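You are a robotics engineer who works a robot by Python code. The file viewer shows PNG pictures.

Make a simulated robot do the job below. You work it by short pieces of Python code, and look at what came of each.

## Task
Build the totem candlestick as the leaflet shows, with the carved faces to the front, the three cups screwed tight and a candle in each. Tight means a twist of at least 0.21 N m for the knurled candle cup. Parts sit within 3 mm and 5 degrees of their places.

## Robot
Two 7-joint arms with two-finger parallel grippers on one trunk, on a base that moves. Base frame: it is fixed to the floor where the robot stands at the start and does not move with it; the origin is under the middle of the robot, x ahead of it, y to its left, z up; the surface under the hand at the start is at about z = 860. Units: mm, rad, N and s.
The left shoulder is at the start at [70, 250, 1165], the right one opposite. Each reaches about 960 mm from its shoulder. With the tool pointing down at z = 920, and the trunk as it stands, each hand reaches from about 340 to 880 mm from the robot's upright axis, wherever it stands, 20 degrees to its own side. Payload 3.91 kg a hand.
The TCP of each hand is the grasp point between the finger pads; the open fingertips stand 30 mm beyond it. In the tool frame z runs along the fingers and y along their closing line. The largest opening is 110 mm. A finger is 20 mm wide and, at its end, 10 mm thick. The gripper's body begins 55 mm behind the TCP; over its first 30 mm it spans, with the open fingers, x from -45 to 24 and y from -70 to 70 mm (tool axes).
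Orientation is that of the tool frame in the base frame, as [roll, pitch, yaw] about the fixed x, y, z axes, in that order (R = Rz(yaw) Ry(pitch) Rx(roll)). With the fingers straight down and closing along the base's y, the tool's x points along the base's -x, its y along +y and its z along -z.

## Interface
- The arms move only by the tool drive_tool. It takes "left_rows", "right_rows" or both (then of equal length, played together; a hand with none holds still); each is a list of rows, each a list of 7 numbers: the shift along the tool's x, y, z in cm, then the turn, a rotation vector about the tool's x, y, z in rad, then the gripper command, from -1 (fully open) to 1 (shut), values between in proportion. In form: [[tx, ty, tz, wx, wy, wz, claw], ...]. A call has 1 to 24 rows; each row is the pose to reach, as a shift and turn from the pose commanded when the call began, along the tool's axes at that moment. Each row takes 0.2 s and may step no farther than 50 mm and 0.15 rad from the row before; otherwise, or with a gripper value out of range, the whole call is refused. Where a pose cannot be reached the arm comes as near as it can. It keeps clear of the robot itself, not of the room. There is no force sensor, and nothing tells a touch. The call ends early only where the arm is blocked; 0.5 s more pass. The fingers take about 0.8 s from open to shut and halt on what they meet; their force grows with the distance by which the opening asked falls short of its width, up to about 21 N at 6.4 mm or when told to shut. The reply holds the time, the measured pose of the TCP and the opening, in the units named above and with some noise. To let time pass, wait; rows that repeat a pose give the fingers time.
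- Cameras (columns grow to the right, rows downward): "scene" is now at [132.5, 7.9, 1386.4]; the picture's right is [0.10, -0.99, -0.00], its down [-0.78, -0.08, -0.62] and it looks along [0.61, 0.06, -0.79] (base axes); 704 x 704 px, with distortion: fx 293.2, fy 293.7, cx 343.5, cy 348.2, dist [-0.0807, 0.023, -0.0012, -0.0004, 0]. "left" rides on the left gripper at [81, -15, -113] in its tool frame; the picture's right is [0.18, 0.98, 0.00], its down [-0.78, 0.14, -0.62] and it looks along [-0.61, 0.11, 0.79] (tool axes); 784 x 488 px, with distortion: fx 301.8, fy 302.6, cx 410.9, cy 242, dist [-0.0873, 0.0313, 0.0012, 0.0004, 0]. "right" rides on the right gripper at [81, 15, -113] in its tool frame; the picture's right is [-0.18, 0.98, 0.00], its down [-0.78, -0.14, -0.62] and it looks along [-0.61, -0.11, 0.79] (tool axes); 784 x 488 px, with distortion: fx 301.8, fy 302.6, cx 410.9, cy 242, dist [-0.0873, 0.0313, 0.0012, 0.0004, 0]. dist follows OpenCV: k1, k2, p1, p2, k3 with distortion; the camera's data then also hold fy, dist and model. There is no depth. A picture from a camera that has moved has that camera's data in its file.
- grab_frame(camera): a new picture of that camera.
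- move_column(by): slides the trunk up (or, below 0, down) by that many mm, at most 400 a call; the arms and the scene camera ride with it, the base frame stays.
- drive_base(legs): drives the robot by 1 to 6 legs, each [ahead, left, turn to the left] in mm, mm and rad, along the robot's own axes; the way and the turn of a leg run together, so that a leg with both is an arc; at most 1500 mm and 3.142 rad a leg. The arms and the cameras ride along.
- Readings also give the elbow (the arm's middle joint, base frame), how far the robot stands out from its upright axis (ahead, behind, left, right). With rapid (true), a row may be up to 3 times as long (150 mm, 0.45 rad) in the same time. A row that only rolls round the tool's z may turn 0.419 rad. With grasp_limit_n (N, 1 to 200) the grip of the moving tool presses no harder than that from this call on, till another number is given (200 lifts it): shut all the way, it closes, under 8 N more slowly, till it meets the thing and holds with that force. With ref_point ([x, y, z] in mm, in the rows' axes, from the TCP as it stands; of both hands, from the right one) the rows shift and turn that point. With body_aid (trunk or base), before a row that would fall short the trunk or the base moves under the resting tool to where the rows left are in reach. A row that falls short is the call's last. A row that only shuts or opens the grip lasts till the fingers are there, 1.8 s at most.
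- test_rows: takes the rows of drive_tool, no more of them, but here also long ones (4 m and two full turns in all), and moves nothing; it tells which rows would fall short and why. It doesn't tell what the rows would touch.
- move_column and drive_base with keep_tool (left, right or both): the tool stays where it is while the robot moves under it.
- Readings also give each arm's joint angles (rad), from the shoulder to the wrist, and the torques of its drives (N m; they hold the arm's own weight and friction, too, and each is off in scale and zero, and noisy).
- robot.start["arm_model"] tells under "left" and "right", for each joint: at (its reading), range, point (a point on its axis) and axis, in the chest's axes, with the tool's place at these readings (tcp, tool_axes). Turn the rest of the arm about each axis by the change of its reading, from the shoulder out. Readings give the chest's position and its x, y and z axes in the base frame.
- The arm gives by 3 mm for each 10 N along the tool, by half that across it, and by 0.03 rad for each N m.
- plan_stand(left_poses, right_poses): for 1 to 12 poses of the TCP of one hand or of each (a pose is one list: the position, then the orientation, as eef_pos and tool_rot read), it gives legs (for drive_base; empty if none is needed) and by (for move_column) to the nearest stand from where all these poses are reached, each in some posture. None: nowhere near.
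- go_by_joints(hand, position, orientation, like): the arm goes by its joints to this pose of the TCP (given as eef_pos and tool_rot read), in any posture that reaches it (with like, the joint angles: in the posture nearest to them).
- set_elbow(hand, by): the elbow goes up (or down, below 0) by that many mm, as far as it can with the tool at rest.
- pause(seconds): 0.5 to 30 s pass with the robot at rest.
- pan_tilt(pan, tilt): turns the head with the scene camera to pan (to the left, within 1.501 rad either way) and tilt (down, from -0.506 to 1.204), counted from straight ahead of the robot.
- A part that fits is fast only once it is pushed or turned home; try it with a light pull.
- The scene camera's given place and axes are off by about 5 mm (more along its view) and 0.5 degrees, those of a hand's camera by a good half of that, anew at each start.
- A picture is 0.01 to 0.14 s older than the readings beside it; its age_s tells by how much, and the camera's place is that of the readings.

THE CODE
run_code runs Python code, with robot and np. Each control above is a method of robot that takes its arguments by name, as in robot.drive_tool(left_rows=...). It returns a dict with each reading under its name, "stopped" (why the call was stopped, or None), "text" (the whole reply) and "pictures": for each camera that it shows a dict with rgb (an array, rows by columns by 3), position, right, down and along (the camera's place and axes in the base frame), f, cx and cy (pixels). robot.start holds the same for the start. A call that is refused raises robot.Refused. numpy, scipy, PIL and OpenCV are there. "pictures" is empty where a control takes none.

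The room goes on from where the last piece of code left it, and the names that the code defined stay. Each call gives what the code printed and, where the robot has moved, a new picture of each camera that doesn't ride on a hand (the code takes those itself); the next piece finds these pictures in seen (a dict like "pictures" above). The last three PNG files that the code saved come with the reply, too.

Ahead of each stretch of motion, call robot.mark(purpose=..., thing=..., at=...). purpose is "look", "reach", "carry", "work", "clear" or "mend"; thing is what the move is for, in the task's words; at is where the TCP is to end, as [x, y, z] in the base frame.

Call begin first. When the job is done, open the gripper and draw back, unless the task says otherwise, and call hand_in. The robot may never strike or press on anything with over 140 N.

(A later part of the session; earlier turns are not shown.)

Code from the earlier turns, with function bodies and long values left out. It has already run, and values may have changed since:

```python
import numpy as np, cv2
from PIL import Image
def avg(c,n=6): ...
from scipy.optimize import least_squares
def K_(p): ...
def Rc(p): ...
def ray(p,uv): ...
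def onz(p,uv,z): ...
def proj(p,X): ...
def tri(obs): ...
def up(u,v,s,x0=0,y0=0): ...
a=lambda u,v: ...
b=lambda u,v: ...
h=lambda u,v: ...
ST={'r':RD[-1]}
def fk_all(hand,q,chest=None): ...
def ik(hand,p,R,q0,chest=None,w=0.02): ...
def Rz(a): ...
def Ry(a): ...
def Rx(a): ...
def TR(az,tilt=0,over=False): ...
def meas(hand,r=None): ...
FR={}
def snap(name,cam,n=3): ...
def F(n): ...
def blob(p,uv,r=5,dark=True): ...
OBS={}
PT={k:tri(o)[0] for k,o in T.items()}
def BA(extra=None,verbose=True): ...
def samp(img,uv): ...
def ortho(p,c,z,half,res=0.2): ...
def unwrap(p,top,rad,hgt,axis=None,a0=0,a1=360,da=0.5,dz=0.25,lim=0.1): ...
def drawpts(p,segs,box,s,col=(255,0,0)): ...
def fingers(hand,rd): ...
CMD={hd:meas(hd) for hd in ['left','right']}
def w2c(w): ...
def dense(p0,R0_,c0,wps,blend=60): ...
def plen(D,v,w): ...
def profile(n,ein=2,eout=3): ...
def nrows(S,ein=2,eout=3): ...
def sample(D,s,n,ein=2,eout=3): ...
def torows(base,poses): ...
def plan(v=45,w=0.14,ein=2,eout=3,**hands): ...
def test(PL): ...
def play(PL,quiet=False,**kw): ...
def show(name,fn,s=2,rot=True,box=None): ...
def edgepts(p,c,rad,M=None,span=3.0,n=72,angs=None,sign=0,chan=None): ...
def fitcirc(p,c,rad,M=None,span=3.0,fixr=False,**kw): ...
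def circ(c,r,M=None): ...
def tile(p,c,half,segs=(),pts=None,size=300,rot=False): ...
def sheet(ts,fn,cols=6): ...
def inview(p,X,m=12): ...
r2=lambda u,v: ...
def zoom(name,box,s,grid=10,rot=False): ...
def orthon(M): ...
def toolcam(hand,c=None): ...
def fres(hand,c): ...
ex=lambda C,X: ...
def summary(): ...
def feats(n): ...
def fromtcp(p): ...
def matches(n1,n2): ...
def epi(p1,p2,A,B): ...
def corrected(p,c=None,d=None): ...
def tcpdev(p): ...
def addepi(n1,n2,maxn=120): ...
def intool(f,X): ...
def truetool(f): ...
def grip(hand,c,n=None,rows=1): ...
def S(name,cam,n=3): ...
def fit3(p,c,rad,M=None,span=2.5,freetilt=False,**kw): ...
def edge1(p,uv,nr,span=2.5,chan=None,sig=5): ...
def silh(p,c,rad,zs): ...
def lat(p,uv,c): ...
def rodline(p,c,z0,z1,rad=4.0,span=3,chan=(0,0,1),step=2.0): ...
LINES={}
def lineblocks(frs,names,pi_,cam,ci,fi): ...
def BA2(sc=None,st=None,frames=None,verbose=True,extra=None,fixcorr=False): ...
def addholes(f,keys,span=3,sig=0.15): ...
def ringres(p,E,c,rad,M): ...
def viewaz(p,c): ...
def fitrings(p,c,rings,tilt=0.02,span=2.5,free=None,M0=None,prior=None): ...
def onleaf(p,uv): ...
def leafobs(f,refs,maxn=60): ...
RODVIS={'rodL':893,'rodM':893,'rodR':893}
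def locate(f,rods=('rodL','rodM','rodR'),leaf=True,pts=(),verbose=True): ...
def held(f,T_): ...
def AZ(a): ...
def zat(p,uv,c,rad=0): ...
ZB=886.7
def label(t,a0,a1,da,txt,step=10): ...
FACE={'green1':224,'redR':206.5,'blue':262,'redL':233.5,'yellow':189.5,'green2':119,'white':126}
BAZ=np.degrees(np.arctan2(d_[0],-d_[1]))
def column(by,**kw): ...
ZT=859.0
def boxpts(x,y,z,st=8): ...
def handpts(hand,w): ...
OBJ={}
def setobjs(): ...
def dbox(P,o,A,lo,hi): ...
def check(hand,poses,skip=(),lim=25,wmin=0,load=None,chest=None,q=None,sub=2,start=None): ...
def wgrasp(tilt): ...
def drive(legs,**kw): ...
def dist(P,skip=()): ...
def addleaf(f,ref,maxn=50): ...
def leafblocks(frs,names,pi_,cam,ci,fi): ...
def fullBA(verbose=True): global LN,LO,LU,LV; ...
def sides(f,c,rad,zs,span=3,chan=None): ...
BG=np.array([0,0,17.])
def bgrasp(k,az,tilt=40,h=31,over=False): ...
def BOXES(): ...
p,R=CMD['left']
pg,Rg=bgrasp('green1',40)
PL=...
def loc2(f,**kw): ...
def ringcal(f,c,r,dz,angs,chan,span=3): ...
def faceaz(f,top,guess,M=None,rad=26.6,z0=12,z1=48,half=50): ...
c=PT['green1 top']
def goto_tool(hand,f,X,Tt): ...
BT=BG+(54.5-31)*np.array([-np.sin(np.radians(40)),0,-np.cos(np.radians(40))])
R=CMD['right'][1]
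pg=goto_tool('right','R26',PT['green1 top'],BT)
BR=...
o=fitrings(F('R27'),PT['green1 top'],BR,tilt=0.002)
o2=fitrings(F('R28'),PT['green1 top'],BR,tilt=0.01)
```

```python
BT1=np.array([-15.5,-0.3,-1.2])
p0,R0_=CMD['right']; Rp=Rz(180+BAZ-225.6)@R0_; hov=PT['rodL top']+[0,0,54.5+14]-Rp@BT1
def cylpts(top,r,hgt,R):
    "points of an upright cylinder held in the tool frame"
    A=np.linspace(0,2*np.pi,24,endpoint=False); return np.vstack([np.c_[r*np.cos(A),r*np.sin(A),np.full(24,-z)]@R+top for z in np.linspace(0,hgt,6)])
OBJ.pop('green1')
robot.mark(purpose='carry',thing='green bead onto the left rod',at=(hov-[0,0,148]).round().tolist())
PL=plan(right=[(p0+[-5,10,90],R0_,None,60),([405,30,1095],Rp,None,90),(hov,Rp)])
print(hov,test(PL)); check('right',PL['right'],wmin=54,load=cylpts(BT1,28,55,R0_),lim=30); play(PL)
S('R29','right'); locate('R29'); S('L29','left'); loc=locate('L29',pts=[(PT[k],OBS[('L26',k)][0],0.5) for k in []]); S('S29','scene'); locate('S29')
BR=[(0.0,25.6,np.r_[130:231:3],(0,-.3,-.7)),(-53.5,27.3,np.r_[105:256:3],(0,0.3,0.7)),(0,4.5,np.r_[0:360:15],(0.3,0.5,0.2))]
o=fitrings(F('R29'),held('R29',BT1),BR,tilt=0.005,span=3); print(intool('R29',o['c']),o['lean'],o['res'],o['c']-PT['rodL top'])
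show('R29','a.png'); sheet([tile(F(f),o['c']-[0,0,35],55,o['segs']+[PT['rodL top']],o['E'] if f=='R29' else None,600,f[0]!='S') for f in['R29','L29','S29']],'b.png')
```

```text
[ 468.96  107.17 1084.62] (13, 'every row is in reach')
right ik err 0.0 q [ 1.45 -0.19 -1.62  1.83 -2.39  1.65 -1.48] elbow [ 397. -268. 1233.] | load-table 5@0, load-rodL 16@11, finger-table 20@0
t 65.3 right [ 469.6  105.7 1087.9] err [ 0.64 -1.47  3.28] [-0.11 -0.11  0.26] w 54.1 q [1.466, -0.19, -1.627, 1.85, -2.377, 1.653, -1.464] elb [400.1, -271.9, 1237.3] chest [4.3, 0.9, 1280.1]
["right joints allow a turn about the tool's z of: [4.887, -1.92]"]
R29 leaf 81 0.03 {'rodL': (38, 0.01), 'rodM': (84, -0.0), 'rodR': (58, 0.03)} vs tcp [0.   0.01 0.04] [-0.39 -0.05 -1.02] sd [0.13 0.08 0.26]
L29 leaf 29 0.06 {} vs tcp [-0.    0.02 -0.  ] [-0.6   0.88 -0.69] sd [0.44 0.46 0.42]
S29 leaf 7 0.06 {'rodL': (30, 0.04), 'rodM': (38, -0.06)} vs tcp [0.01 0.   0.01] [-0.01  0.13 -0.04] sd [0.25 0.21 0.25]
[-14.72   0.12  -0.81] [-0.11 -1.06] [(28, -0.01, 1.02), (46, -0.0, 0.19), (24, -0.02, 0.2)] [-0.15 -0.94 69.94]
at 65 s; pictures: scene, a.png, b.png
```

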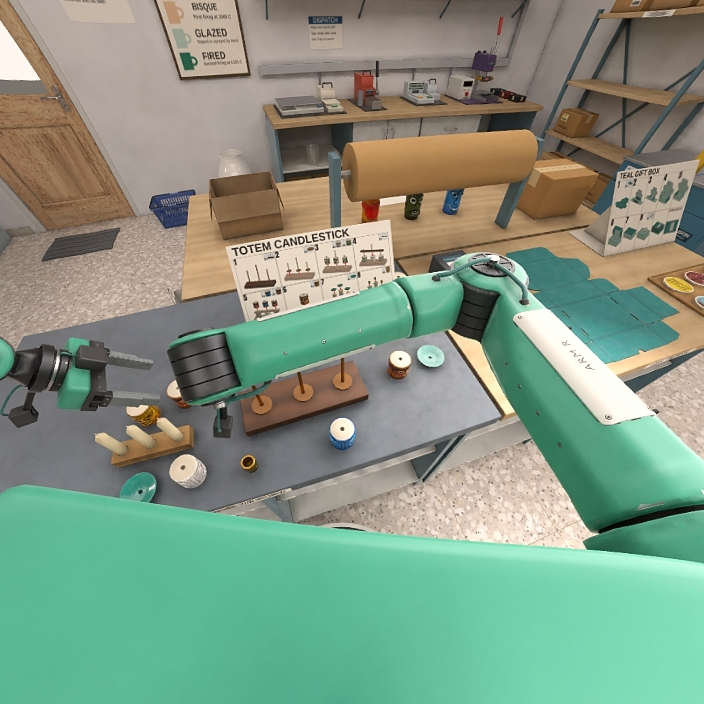

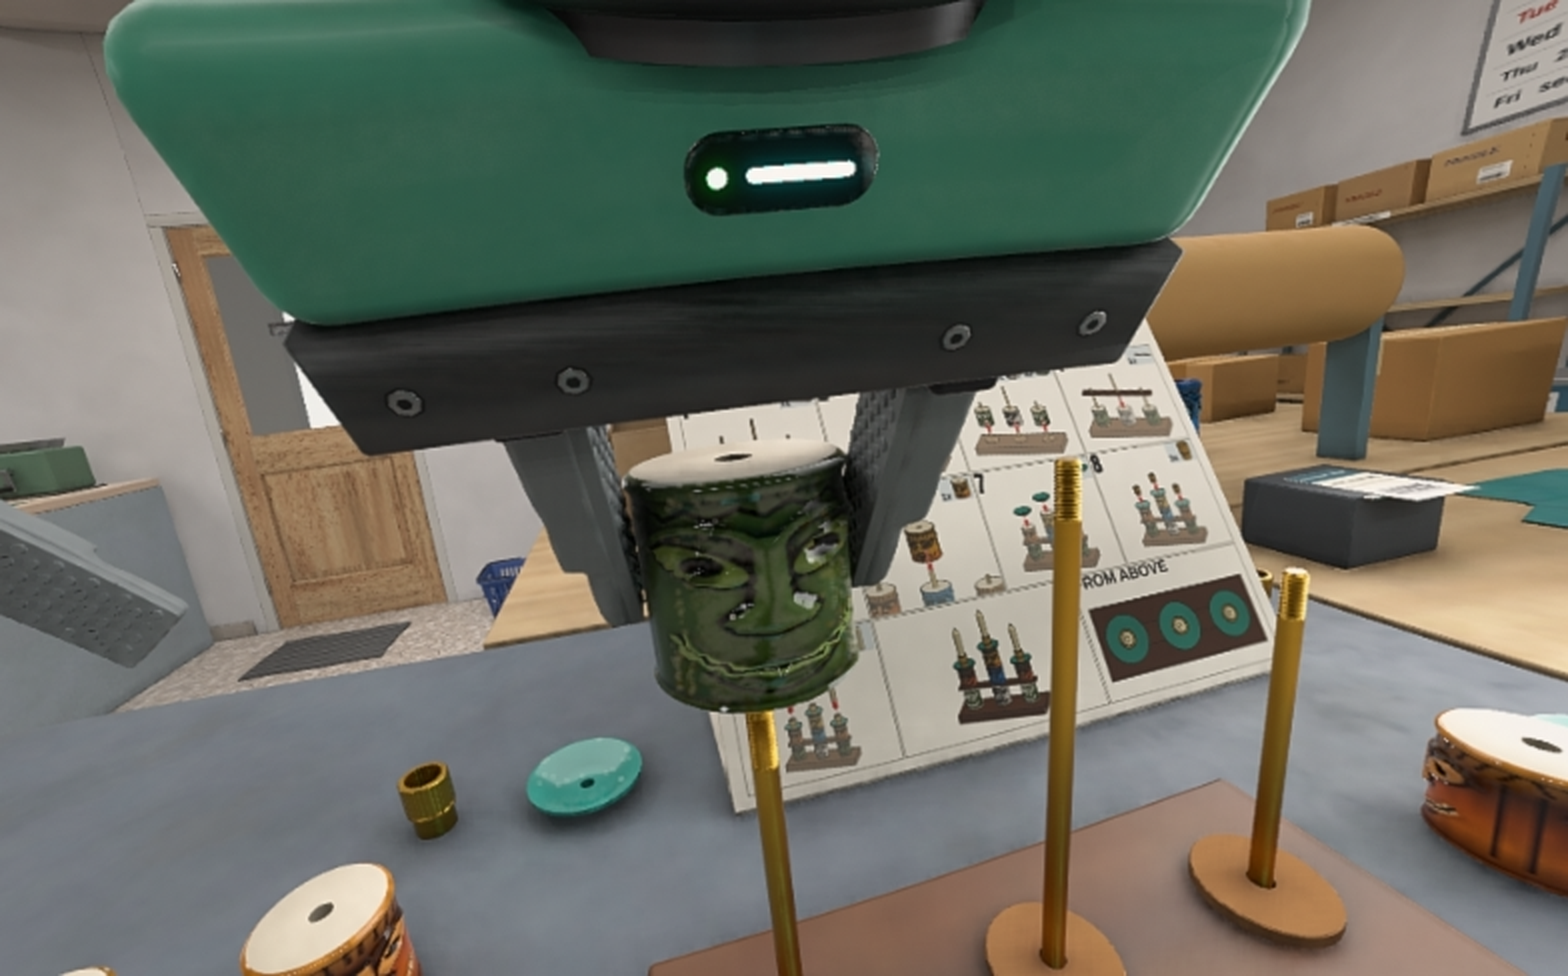

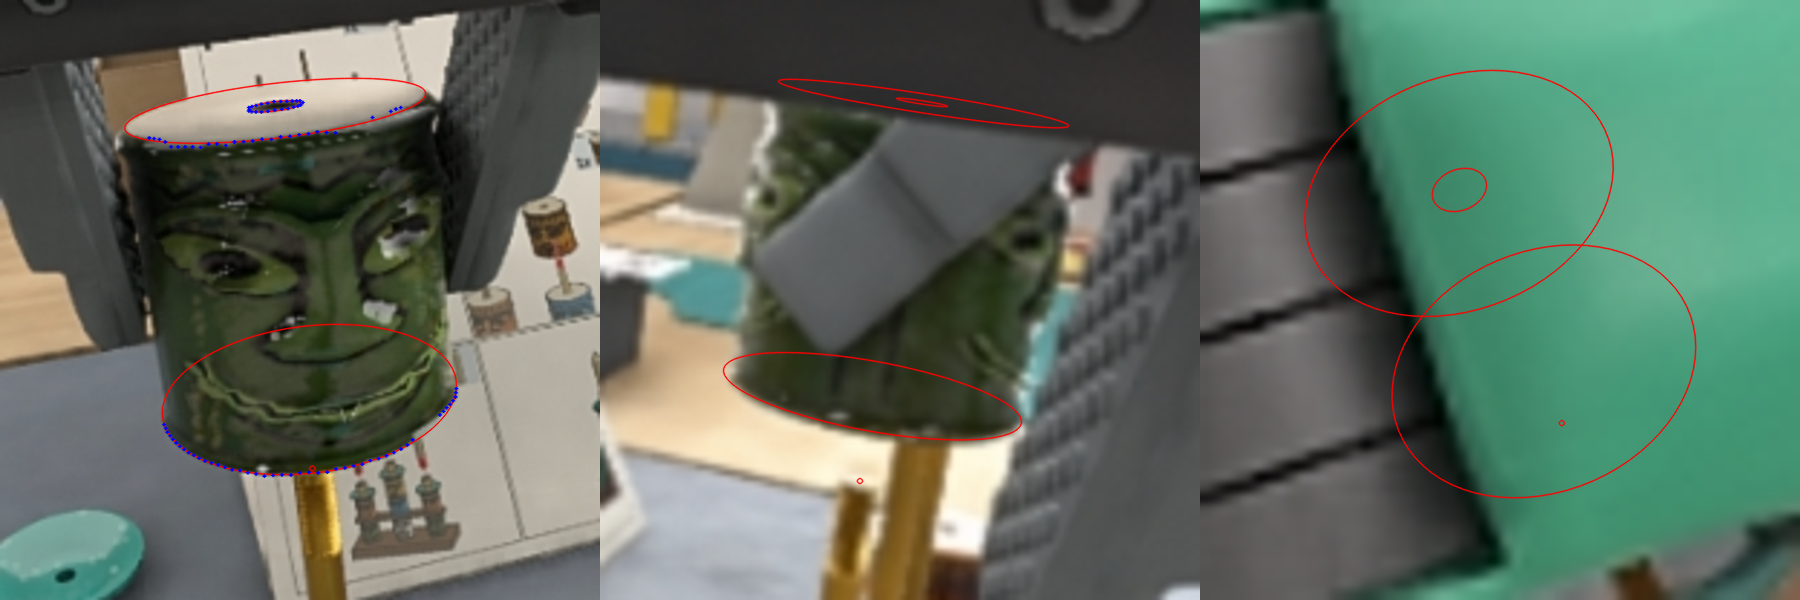

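```python
FR['L29']['dev']=FR['L29']['dev']*1.0
addholes('L29',['blue top','dishL1 hole','cupL1 top','cupM top','redL top']); loc2('L29')
p=F('L29'); ol=rodline(p,PT['rodL top'],895,1024,3.8,span=3); print(None if ol is None else (ol['z'][[0,-1]],len(ol['z']),ol['m'].mean(),ol['w'].mean()))
c=o['c']; zs=c[2]-np.arange(6,54,2.0); a1,a2=sides('L29',c,26.5,zs,span=4); print(np.c_[c[2]-zs,a1,a2,(a1+a2)/2,(a1-a2)/2].round(2))
a1,a2=sides('R29',c,26.5,zs[-9:],span=4); print(np.c_[c[2]-zs[-9:],a1,a2,(a1+a2)/2,(a1-a2)/2].round(2))
for f in ['R28','R29']:
    hh=fitcirc(F(f),held(f,BT1),4.5,n=36,chan=(0.3,0.5,0.2)); print(f,hh['uv'])
Image.fromarray(np.hstack([zoom(f,(350,120,485,280),6,10,True) for f in['R28','R29']])).save('a.png')
Image.fromarray(zoom('L29',(315,180,395,275),12,10,True)).save('b.png')
```

```text
L29 blue top [ 0.13 -0.06] 4.35 | L29 dishL1 hole [-0.04  0.14] 4.09 | L29 cupL1 top [-0.37  0.33] 10.71 | L29 cupM top [0.68 0.26] 10.68 | L29 redL top [-0.21  0.32] 4.48 | 
L29 leaf 29 0.05 {} vs tcp [0.   0.03 0.01] [-0.92  1.19 -0.38] sd [0.24 0.15 0.25]
(array([ 897., 1007.]), 54, np.float64(0.159379664018409), np.float64(6.997276255536755))
[[  6.    24.78    nan    nan    nan]
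 [  8.    24.55 -27.26  -1.35  25.9 ]
 [ 10.    25.16 -25.15   0.    25.15]
 [ 12.    26.02 -25.36   0.33  25.69]
 [ 14.    24.91 -28.06  -1.58  26.48]
 [ 16.    24.56 -28.35  -1.9   26.46]
 [ 18.    25.47 -28.52  -1.53  26.99]
 [ 20.    26.03 -28.23  -1.1   27.13]
 [ 22.    26.59 -28.51  -0.96  27.55]
 [ 24.    23.26 -28.63  -2.69  25.95]
 [ 26.    28.07 -28.29  -0.11  28.18]
 [ 28.    27.67 -28.45  -0.39  28.06]
 [ 30.    27.72 -28.04  -0.16  27.88]
 [ 32.    27.97 -27.78   0.09  27.88]
 [ 34.    26.47 -27.55  -0.54  27.01]
 [ 36.    24.75 -25.27  -0.26  25.01]
 [ 38.    24.52 -25.21  -0.35  24.87]
 [ 40.    25.08 -25.68  -0.3   25.38]
 [ 42.    24.89 -25.85  -0.48  25.37]
 [ 44.    25.82 -25.48   0.17  25.65]
 [ 46.    25.76 -24.86   0.45  25.31]
 [ 48.    25.41 -24.32   0.54  24.86]
 [ 50.    25.24 -28.02  -1.39  26.63]
 [ 52.    25.72 -26.01  -0.14  25.86]]
[[ 36.    27.29 -25.99   0.65  26.64]
 [ 38.    26.12 -26.41  -0.14  26.27]
 [ 40.    26.18 -25.33   0.43  25.76]
 [ 42.    26.13 -26.53  -0.2   26.33]
 [ 44.    26.14 -26.18  -0.02  26.16]
 [ 46.    26.14 -25.76   0.19  25.95]
 [ 48.    26.1  -25.74   0.18  25.92]
 [ 50.    26.14 -27.07  -0.47  26.6 ]
 [ 52.    27.01 -24.98   1.02  25.99]]
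R28 [416.97 258.92]
R29 [417.02 258.71]
at 65 s; pictures: a.png, b.png
```

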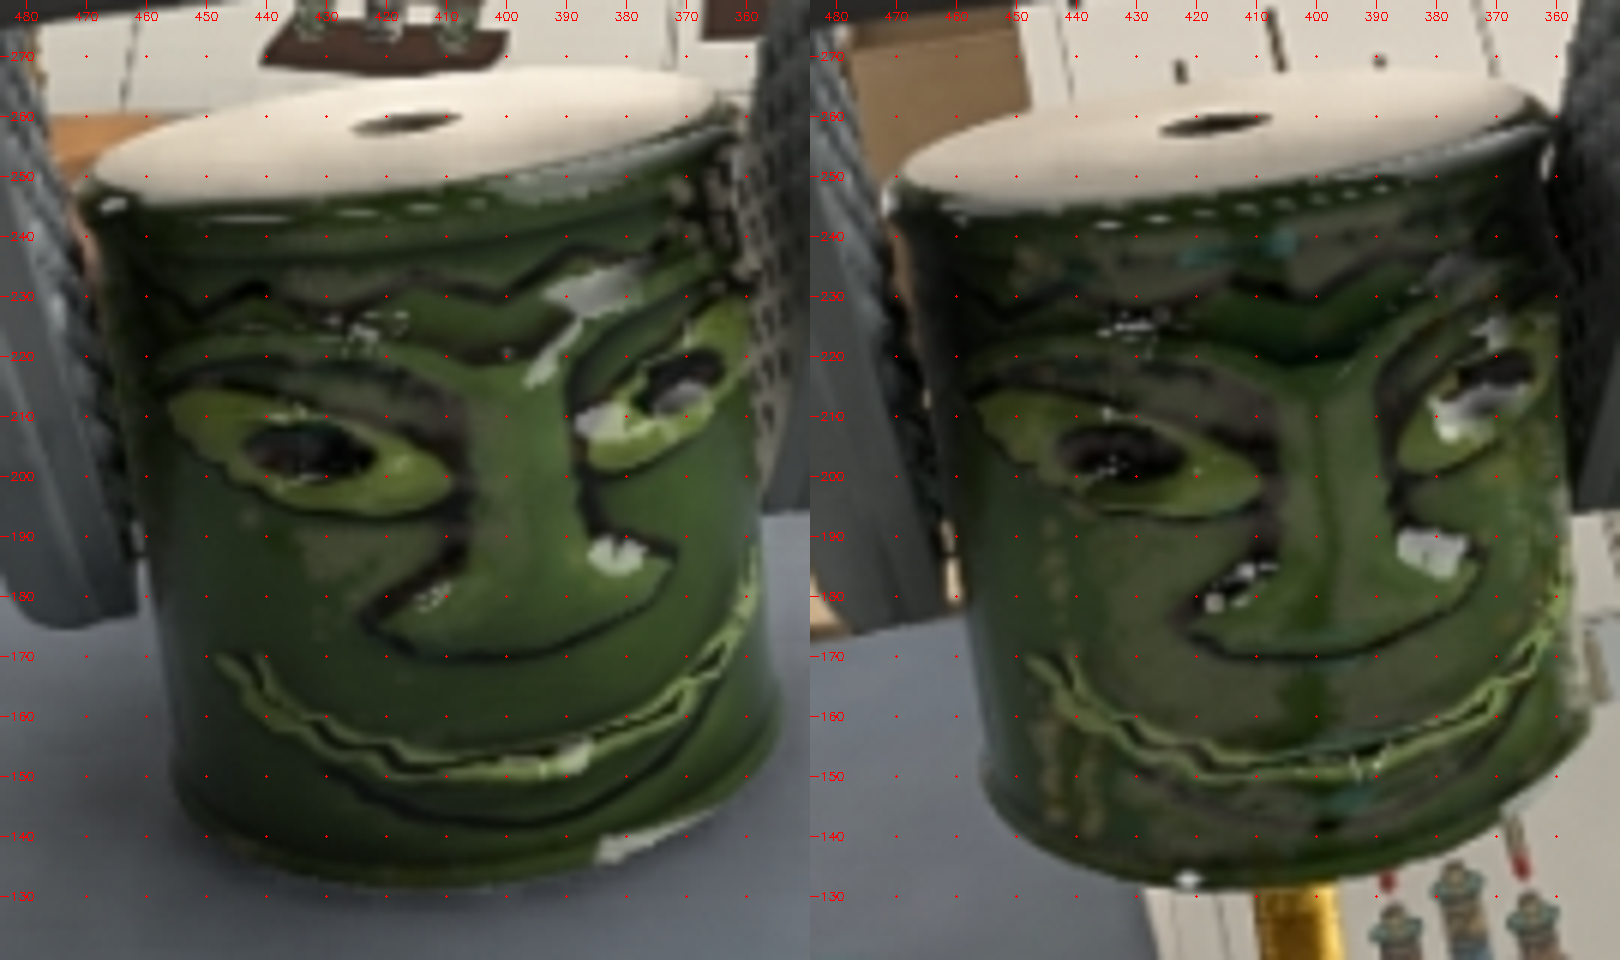

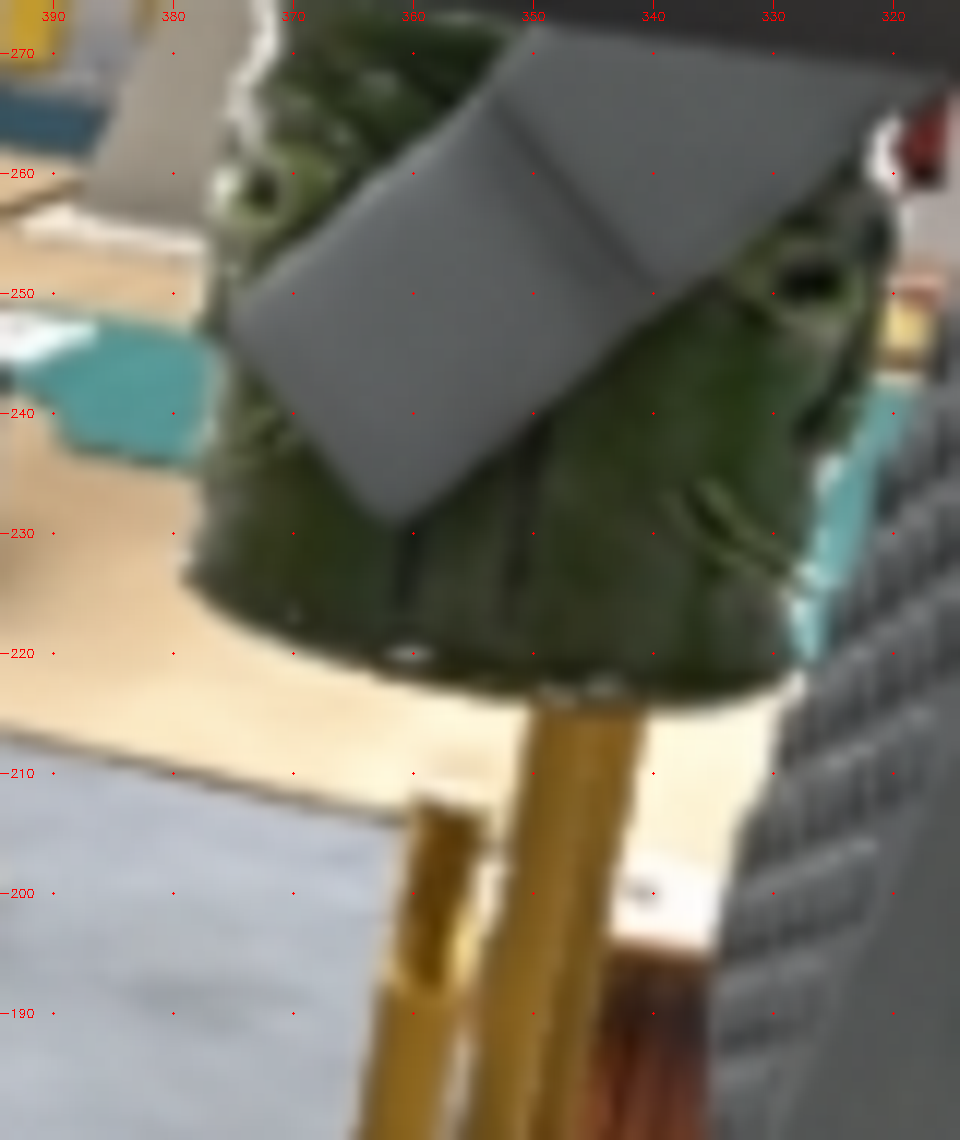

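```python
# top centre: on the hole's ray, at the depth given by the side view
p=F('R29'); d=ray(p,(417.0,258.8))[0]; c=p['position']+d*(PT['rodL top'][0]-0.5-p['position'][0])/d[0]; print(c-PT['rodL top'],intool('R29',c)); BT1=intool('R29',c)
print('foot',ringcal('R29',c,27.3,-54,np.r_[105:256:3],(0,.3,.7)))
E=edgepts(p,c-[0,0,54],27.3,None,2.5,angs=viewaz(p,c)+np.r_[105:256:3],chan=(0,.3,.7)); s=least_squares(lambda x:ringres(p,E,c+[0,x[2],x[1]],x[0],np.eye(3)),[27.3,-54,0],loss='cauchy',f_scale=0.2); print(s.x)
print(faceaz('R29',c,189.3))
p,R=CMD['right']; off=c-PT['rodL top']
play(plan(v=10,ein=1,eout=1,right=[(p-off+[0,0,54.7+3],R)]))
S('R30','right'); locate('R30'); c=held('R30',BT1); print(c-PT['rodL top'])
S('L30','left'); FR['L30']['dev']=FR['L29']['dev'].copy(); addholes('L30',['blue top','dishL1 hole','cupL1 top','cupM top','redL top']); loc2('L30')
ol=rodline(F('L30'),PT['rodL top'],895,1010,3.8,span=3); zs=c[2]-np.arange(36,49,2.0); a1,a2=sides('L30',c,25.6,zs,span=3); print(ol['m'].mean(),((a1+a2)/2).round(2))
```

```text
[-0.5  -1.02 70.04] [-14.51   0.06  -1.11]
foot (array([ 26.95, -53.42]), 44, np.float64(0.15))
[ 26.94 -53.43  -0.05]
(np.float64(190.1), np.float64(0.4))
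t 66.2 right [ 471.1  108.5 1074.4] err [1.64 0.31 2.12] [-0.15 -0.06  0.34] w 54.1 q [1.452, -0.192, -1.653, 1.84, -2.396, 1.634, -1.456] elb [399.2, -267.6, 1232.5] chest [4.4, 0.9, 1280.1]
["right joints allow a turn about the tool's z of: [4.887, -1.92]"]
R30 leaf 72 0.04 {'rodL': (44, -0.0), 'rodM': (84, 0.01), 'rodR': (57, -0.01)} vs tcp [ 0.03 -0.    0.02] [-0.91 -1.46 -1.01] sd [0.12 0.08 0.25]
[ 0.49  0.33 56.58]
L30 blue top [-1.19  0.04] 4.35 | L30 dishL1 hole [-0.55  0.88] 4.16 | L30 cupL1 top [-0.69  1.44] 10.79 | L30 cupM top [-1.37  0.04] 10.72 | L30 redL top [-0.81  1.06] 4.52 | 
L30 leaf 30 0.07 {} vs tcp [0.   0.02 0.01] [-0.98  1.11 -0.36] sd [0.24 0.15 0.24]
0.12487613889246894 [ 0.39  0.37  0.38  0.43  0.84  0.84 -0.36]
at 66 s; pictures: scene
```

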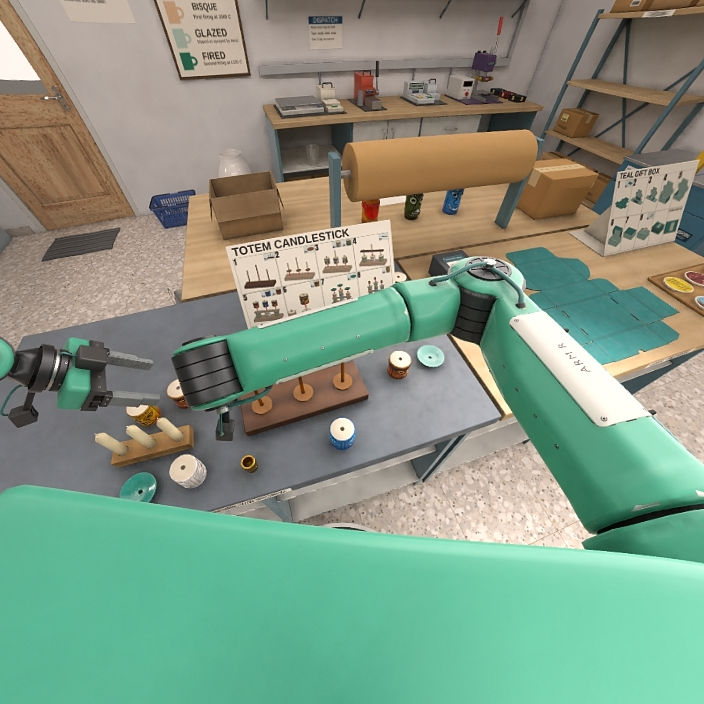

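```python
def holepx(f,T_,M=None):
    return fitcirc(F(f),held(f,T_),4.5,M,n=36,chan=(0.3,0.5,0.2))['uv']
p,R=CMD['right']; play(plan(v=4,ein=1,eout=1,right=[(p+[-0.5,-0.3,-8],R)]))
S('R31','right'); locate('R31'); c=held('R31',BT1); dpx=holepx('R31',BT1)-holepx('R30',BT1); print(c-PT['rodL top'],dpx)
if np.abs(dpx).max()<0.6 and c[2]-PT['rodL top'][2]<50:
    p,R=CMD['right']; off=c-PT['rodL top']; play(plan(v=16,ein=1,eout=3,right=[(p+[-off[0]/2,-off[1]/2,ZB+6+54.5+1.0-c[2]],R)]))
    S('R32','right'); locate('R32'); c=held('R32',BT1); print(c-PT['rodL top'],c,faceaz('R32',c,189.3)); show('R32','a.png')
```

```text
t 67.3 right [ 471.4  108.5 1066.1] err [2.44 0.61 1.82] [-0.01 -0.17  0.34] w 54.1 q [1.445, -0.194, -1.667, 1.838, -2.405, 1.627, -1.449] elb [394.9, -269.3, 1230.4] chest [4.4, 0.9, 1280.1]
["right joints allow a turn about the tool's z of: [4.887, -1.92]"]
R31 leaf 73 0.04 {'rodL': (46, -0.01), 'rodM': (83, 0.01), 'rodR': (58, -0.01)} vs tcp [-0.08  0.04 -0.02] [-1.8  -1.24  0.17] sd [0.13 0.08 0.29]
[-0.14  0.39 49.4 ] [-0.01 -0.  ]
t 69.9 right [470.  106.4 938.7] err [ 0.97 -1.3   2.62] [-0.01 -0.17  0.34] w 54.1 q [1.285, -0.199, -1.881, 1.73, -2.597, 1.482, -1.374] elb [383.7, -263.0, 1164.2] chest [3.2, 2.4, 1278.8]
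["right joints allow a turn about the tool's z of: [4.712, -1.92]"]
R32 leaf 1 0.02 {'rodL': (6, -0.01), 'rodM': (33, 0.0)} vs tcp [-0.03  0.01 -0.  ] [-1.07 -0.21 -0.43] sd [0.16 0.1  0.35]
[ -0.79  -0.61 -78.54] [479.27 106.98 948.46] (np.float64(189.4), np.float64(0.66))
at 70 s; pictures: scene, a.png
```

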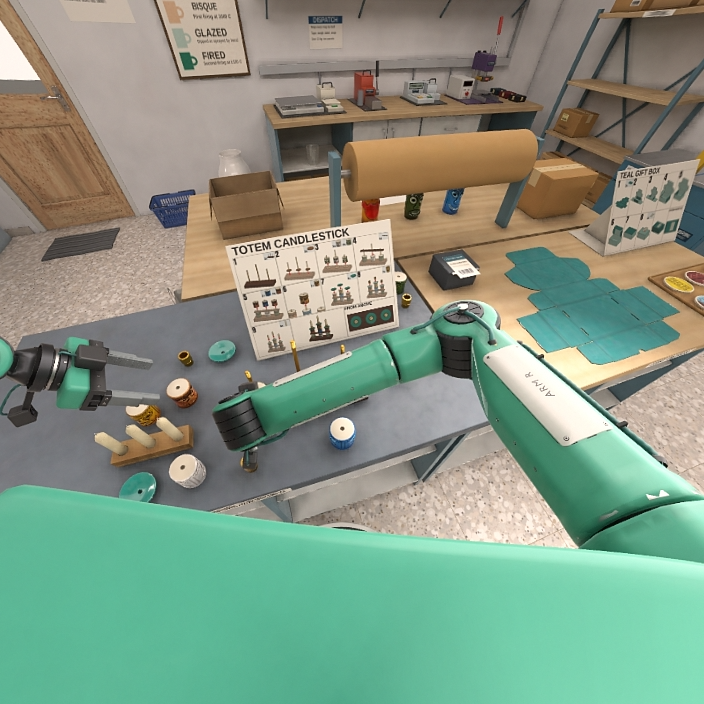

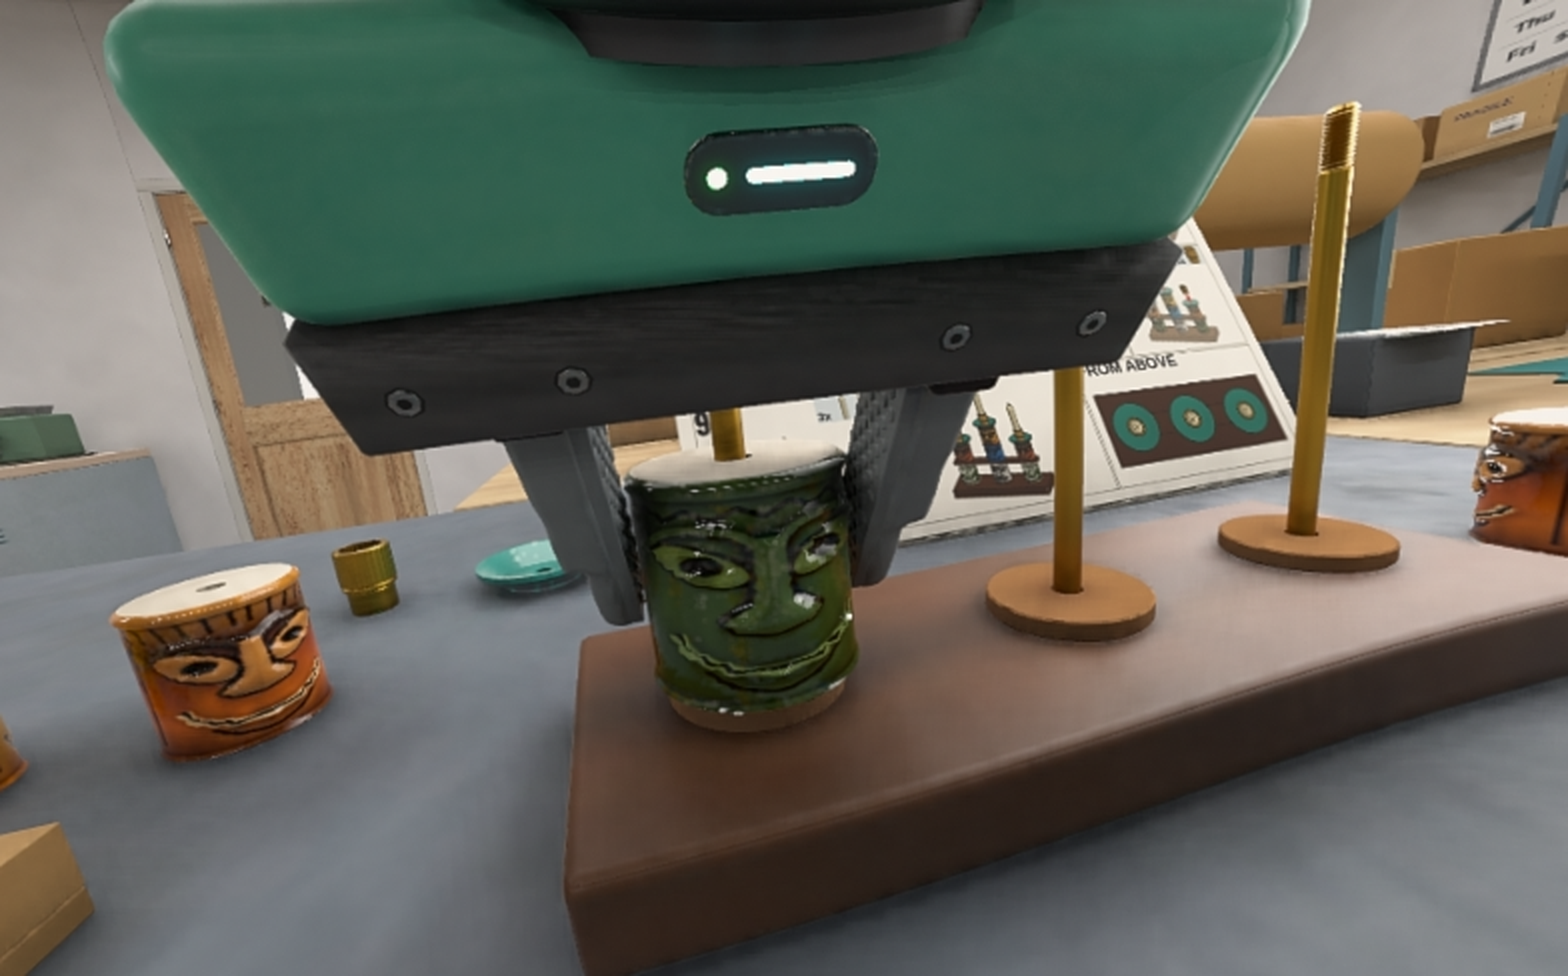

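```python
p,R=CMD['right']; p1=p+[0.4,0.3,-1.0]
play({'right':[(p1,R,1.0),(p1,R,w2c(72))]})
S('R33','right'); locate('R33')
ZG=ZB+6+54.5
OBJ['beadL']=(PT['rodL top'][:2].copy(),28.5,ZB,ZG); RODVIS['rodL']=ZG+3
print(faceaz('R33',np.r_[PT['rodL top'][:2],ZG],189.3))
# crossbar
OBS[('L19','washer3')]=OBS[('L19','washer3')]
p=F('L19'); print(onz(p,[r2(814,588),r2(875,603)],ZT),onz(p,[r2(816,567),r2(878,558)],869))
Image.fromarray(zoom('L19',(335,175,390,235),16,10,True)).save('a.png')
for zt in (867,869,871):
    print(zt,onz(F('R2'),[(449.8,214.6),(449.5,208.0),(473,208.9)],zt).round(1).tolist(),onz(F('L18'),[(311.5,174.2),(282.6,215)],zt).round(1).tolist())
print(onz(F('R2'),[(449.5,202.6),(476,198.8)],ZT),onz(F('L18'),[(313.7,167.5)],ZT))
Image.fromarray(zoom('R33',(350,110,485,280),6,10,True)).save('b.png')
```

```text
t 70.5 right [470.  106.5 937.6] err [ 0.57 -1.5   2.52] [-0.11 -0.06  0.43] w 71.9 q [1.283, -0.201, -1.883, 1.726, -2.595, 1.48, -1.375] elb [386.4, -260.5, 1162.6] chest [3.0, 2.4, 1278.8]
["right joints allow a turn about the tool's z of: [4.712, -1.92]"]
R33 leaf 0  {'rodL': (6, -0.0), 'rodM': (33, 0.0)} vs tcp [-0.02  0.01 -0.02] [-0.94  0.06 -0.15] sd [0.16 0.11 0.78]
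(np.float64(191.7), np.float64(0.66))
[[922.4   -8.73 859.  ]
 [897.61 -15.61 859.  ]] [[921.49  -6.01 869.  ]
 [911.53 -43.58 869.  ]]
867 [[959.2, -270.4, 867.0], [926.7, -276.2, 867.0], [940.9, -237.6, 867.0]] [[891.7, -15.6, 867.0], [926.8, -282.2, 867.0]]
869 [[952.7, -271.7, 869.0], [920.7, -277.4, 869.0], [934.7, -239.4, 869.0]] [[890.2, -10.4, 869.0], [924.8, -273.2, 869.0]]
871 [[946.2, -273.1, 871.0], [914.7, -278.7, 871.0], [928.5, -241.3, 871.0]] [[888.7, -5.2, 871.0], [922.8, -264.1, 871.0]]
[[ 926.   -275.16  859.  ]
 [ 919.52 -237.02  859.  ]] [891.71 -12.44 859.  ]
at 71 s; pictures: scene, a.png, b.png
```

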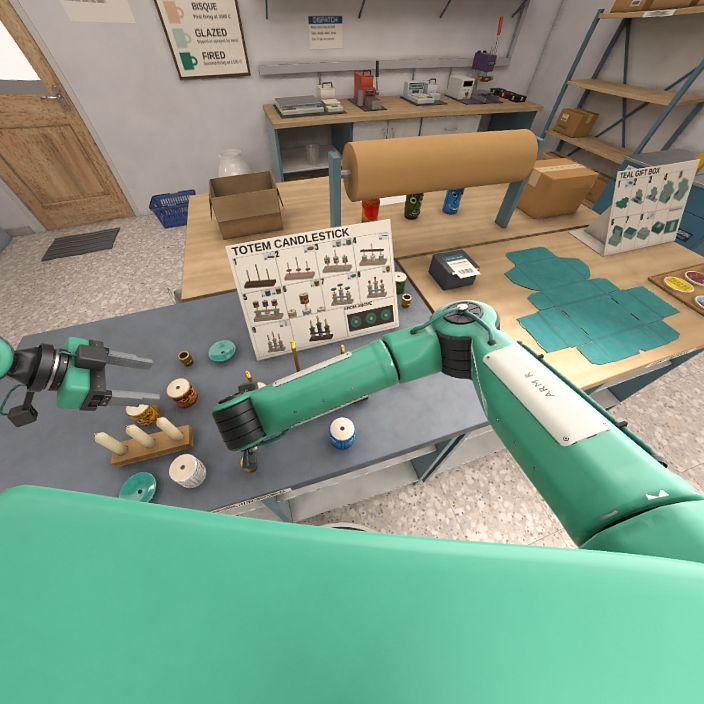

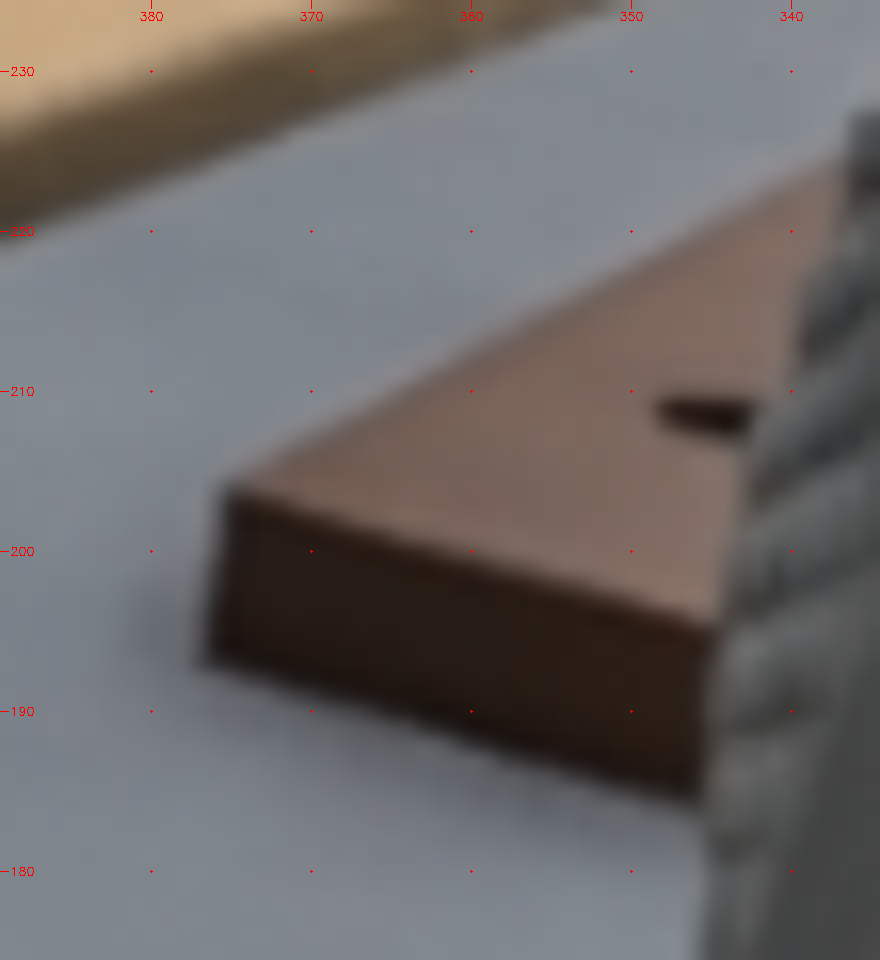

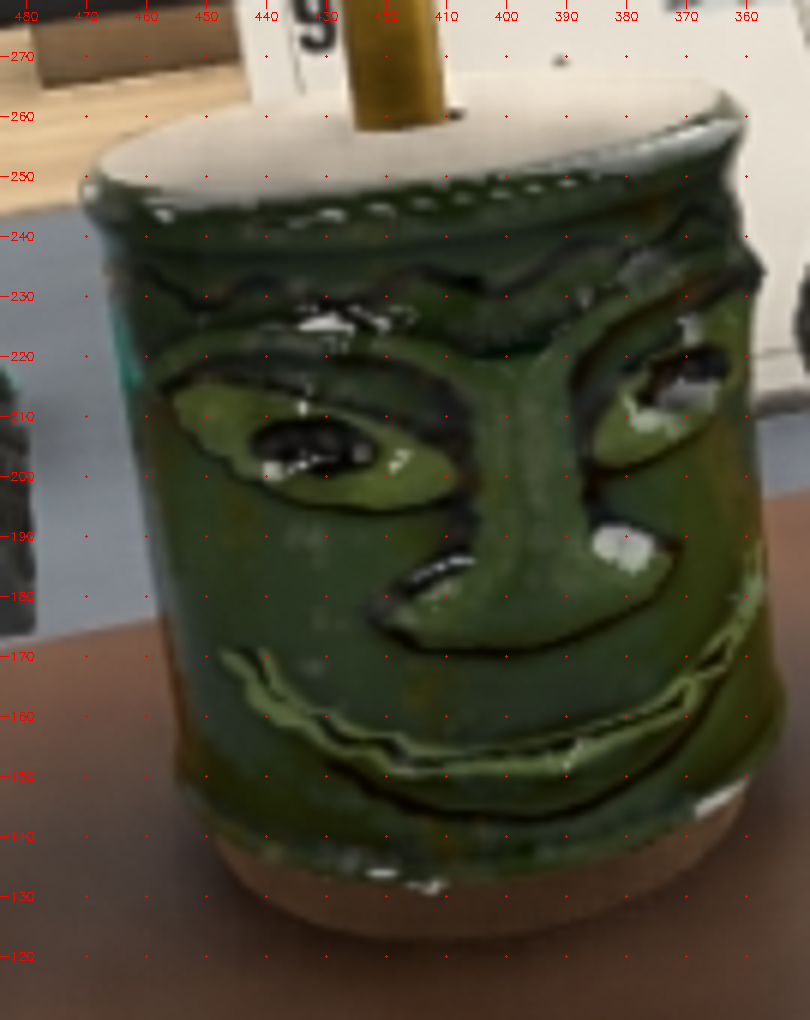

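```python
import contextlib
@contextlib.contextmanager
def stand(x,y,psi,z=None):
    r0=ST['r']; r=dict(r0); r['chest position']=[x,y,z or r0['chest position'][2]]; r['chest axes']=Rz(psi).T.tolist(); ST['r']=r
    try: yield
    finally: ST['r']=r0
BARAZ=97.4; BARC=np.array([924,-142,867.5])
def barpts(T_,Rb):
    "bar points in the tool frame: T_ centre of top face, Rb its axes"
    return boxpts((-132,132),(-15.5,15.5),(-8,0),8)@Rb.T+T_
# right hand to the waiting place, rolling the camera to the top
p,R=CMD['right']
Rg2=TR(22,40,True); pg2=np.r_[PT['green2 top'][:2],ZT+33]-Rg2@BG
WAIT=np.array([705,-400,1050.])
PL=plan(right=[(p-AZ(4)*65+[0,0,45],R,None,40),([405,-60,1110],TR(8,35)@Rz(35),None,80),([520,-290,1120],TR(15,30)@Rz(105),w2c(76),100),(WAIT,Rg2)])
print(test(PL)); qs=check('right',PL['right'],lim=40); qw=qs[-1]
for x,y,psi in [(52,-200,38),(48,-170,42)]:
  with stand(x,y,psi):
    print('stand',x,y,psi)
    q,e1,e2=ik('right',WAIT,Rg2,qw); print('wait',q,e1)
    qs=check('right',[(pg2+[-25,-25,60],Rg2,w2c(76)),(pg2,Rg2,w2c(76))],q=q,start=(WAIT,Rg2,w2c(76)),sub=8,lim=40)
    Rp=Rz(70.4)@Rg2; hov=PT['rodR top']+[0,0,33+15]-Rp@BG
    qs=check('right',[(pg2+[-25,-25,80],Rg2,0),([650,-330,1080],Rz(30)@Rg2,0),(hov,Rp,0),(hov-[0,0,149],Rp,0)],q=qs[-1],start=(pg2,Rg2,0),sub=8,lim=40,skip=['green2'])
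    for tilt in (45,55):
        Rb=TR(BARAZ,tilt,True); pb=np.r_[(BARC-AZ(BARAZ)*85)[:2],ZT+0.7]-Rb@np.array([-10,0,30.])
        q2=check('right',[([700,-380,1060],Rb,0),(pb+[5,-90,90],Rb,0),(pb+[0,0,30],Rb,0),(pb,Rb,0)],q=qs[-1],start=(hov+[20,-80,0],Rp,0),sub=8,lim=50,skip=['green2'])
        Rb2=TR(90+BAZ,tilt,True); hb=PT['rodM top']+[0,0,12]-AZ(90+BAZ)*85-Rb2@np.array([-10,0,30.])
        check('right',[(pb+[0,0,100],Rb,0),([750,-350,1150],Rb,0),(hb,Rb2,0),(hb-[0,0,146],Rb2,0)],q=q2[-1],start=(pb,Rb,0),sub=8,lim=30,skip=['green2'])
    pg,Rg=bgrasp('white',-48); Rp=Rz(63.3)@Rg; hov=PT['rodM top']+[0,0,31+15]-Rp@BG
    q,e1,e2=ik('left',*CMD['left'],ST['r']['left_joint angles']); print('left kept',q,e1)
    qs=check('left',[(pg+[0,0,90],Rg,w2c(74)),(pg,Rg,w2c(74))],q=q,sub=8)
    qs=check('left',[(pg+[0,0,130],Rg,0),(hov+[-70,60,0],Rp,0),(hov,Rp,0)],q=qs[-1],start=(pg,Rg,0),sub=8,skip=['white'])
    qs=check('left',[(hov-[0,0,204],Rp,0)],q=qs[-1],start=(hov,Rp,0),sub=8,skip=['white'])
```

```text
(26, 'every row is in reach')
right ik err 0.0 q [ 1.    0.53 -0.79  1.35 -2.08  1.16 -0.13] elbow [ 241. -522. 1102.] | finger-beadL 6@0, body-rodL 14@0, finger-base 23@0, finger-rodL 31@0, body-rodM 37@0
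stand 52 -200 38
wait [-0.12  0.44  0.8   2.29 -2.49  1.74 -0.03] 0.0312978666346663
right ik err 0.0 q [ 0.07  0.4   0.5   1.74 -2.71  1.3  -0.13] elbow [ 395. -458.  917.] | upper-table -0@1, finger-green2 4@1, fore-table 8@1, body-leaflet 10@1, finger-table 17@1, finger-plate 21@1, body-cupR 22@1, finger-leaflet 24@1, finger-cupR 34@1, body-green2 38@1, wrist-leaflet 39@1
right ik err 0.0 q [-0.12  0.32  0.01  2.3  -2.33  1.57 -0.57] elbow [ 316. -472.  900.] | upper-table 1@2, fore-table 9@2, body-leaflet 11@0, finger-base 23@3, finger-rodR 23@3, finger-leaflet 23@1, body-rodR 24@3, finger-table 27@0, body-cupR 32@0, finger-cupR 37@0, finger-plate 37@0
right ik err 0.1 q [ 0.74  0.61  0.2   0.65 -2.07  1.59 -1.63] elbow [ 585. -396. 1052.] | finger-table 1@3, finger-plate 21@3, body-table 36@3, finger-gussetR 43@3
right ik err 0.0 q [-0.05  0.37  0.01  2.3  -2.16  1.59 -0.6 ] elbow [ 349. -468.  906.] | upper-table -10@3, fore-table -2@3, finger-leaflet 1@1, finger-table 13@0, body-rodR 18@3, finger-rodR 23@3, body-leaflet 26@1, finger-plate 27@0
right ik err 0.1 q [ 0.78  0.62  0.26  0.49 -1.98  1.6  -1.76] elbow [ 594. -394. 1064.] | finger-table 1@3, finger-plate 20@3, body-table 21@3, upper-table 43@0, finger-gussetR 44@3, fore-printer 49@3
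right ik err 0.0 q [-0.13  0.23  0.15  2.28 -2.07  1.55 -0.79] elbow [ 293. -447.  891.] | upper-table -7@2, finger-leaflet 1@1, fore-table 1@2, finger-table 13@0, finger-rodR 23@3, finger-plate 27@0
left kept [ 1.36  0.71 -1.39  1.49  2.07 -1.31 -1.2 ] 0.03043871709994484
left ik err 0.0 q [ 1.05  0.99 -1.52  1.82  1.77 -0.76 -0.94] elbow [ -86.  419. 1164.] | finger-white 8@1, finger-candle1 10@0, finger-rack 13@1, finger-table 15@1
left ik err 0.0 q [ 1.26  0.12 -1.3   2.09  0.69 -1.79  1.29] elbow [ 233.  296. 1163.] | 
left ik err 0.0 q [ 1.    0.2  -1.6   1.95  0.33 -1.48  1.35] elbow [ 176.  291. 1068.] | body-rodM 8@0, finger-base 21@0, finger-rodM 23@0
stand 48 -170 42
wait [-0.16  0.4   1.02  2.27 -2.43  1.77 -0.16] 0.03239288892804845
right ik err 0.0 q [ 0.02  0.38  0.71  1.75 -2.67  1.33 -0.26] elbow [ 389. -413.  913.] | upper-table -4@1, finger-green2 4@1, fore-table 4@1, body-leaflet 10@1, finger-table 17@1, finger-plate 21@1, body-cupR 22@1, finger-leaflet 24@1, finger-cupR 34@1, body-green2 38@1, wrist-leaflet 39@1
right ik err 2.4 q [-0.25  0.28  0.22  2.36 -2.27  1.61 -0.67] elbow [ 287. -448.  903.] | upper-table -2@2, fore-table 6@2, body-leaflet 11@0, finger-base 23@3, finger-rodR 23@3, finger-leaflet 23@1, body-rodR 24@3, finger-table 27@0, body-cupR 32@0, finger-cupR 37@0, finger-plate 37@0
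right ik err 0.1 q [ 0.63  0.71  0.3   0.69 -2.02  1.62 -1.65] elbow [ 584. -379. 1049.] | finger-table 1@3, finger-plate 21@3, body-table 36@3, finger-gussetR 43@3
right ik err 0.0 q [-0.2   0.41  0.2   2.36 -2.07  1.56 -0.64] elbow [ 337. -468.  918.] | finger-leaflet 1@1, upper-table 6@3, finger-table 13@0, fore-table 14@3, body-rodR 18@3, finger-rodR 23@3, body-leaflet 26@1, finger-plate 27@0
right ik err 0.1 q [ 0.68  0.71  0.36  0.52 -1.94  1.64 -1.78] elbow [ 594. -375. 1061.] | finger-table 1@3, finger-plate 20@3, body-table 21@3, finger-gussetR 44@3, fore-printer 49@3
right ik err 0.0 q [-0.25  0.25  0.33  2.32 -1.97  1.54 -0.83] elbow [ 281. -441.  901.] | upper-table -2@2, finger-leaflet 1@1, fore-table 6@2, finger-table 13@0, finger-rodR 23@3, finger-plate 27@0
left kept [ 1.38  0.59 -1.41  1.48  2.06 -1.29 -1.17] 0.03133302181074096
left ik err 0.0 q [ 1.08  0.87 -1.55  1.82  1.69 -0.77 -0.85] elbow [ -86.  439. 1151.] | finger-white 8@1, finger-candle1 10@0, finger-rack 13@1, finger-table 15@1
left ik err 0.0 q [ 1.27 -0.02 -1.33  2.01  0.68 -1.78  1.29] elbow [ 232.  297. 1167.] | 
left ik err 0.0 q [ 1.02  0.06 -1.65  1.88  0.34 -1.48  1.36] elbow [ 180.  293. 1071.] | body-rodM 8@0, finger-base 21@0, finger-rodM 23@0
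at 71 s; pictures: scene
```

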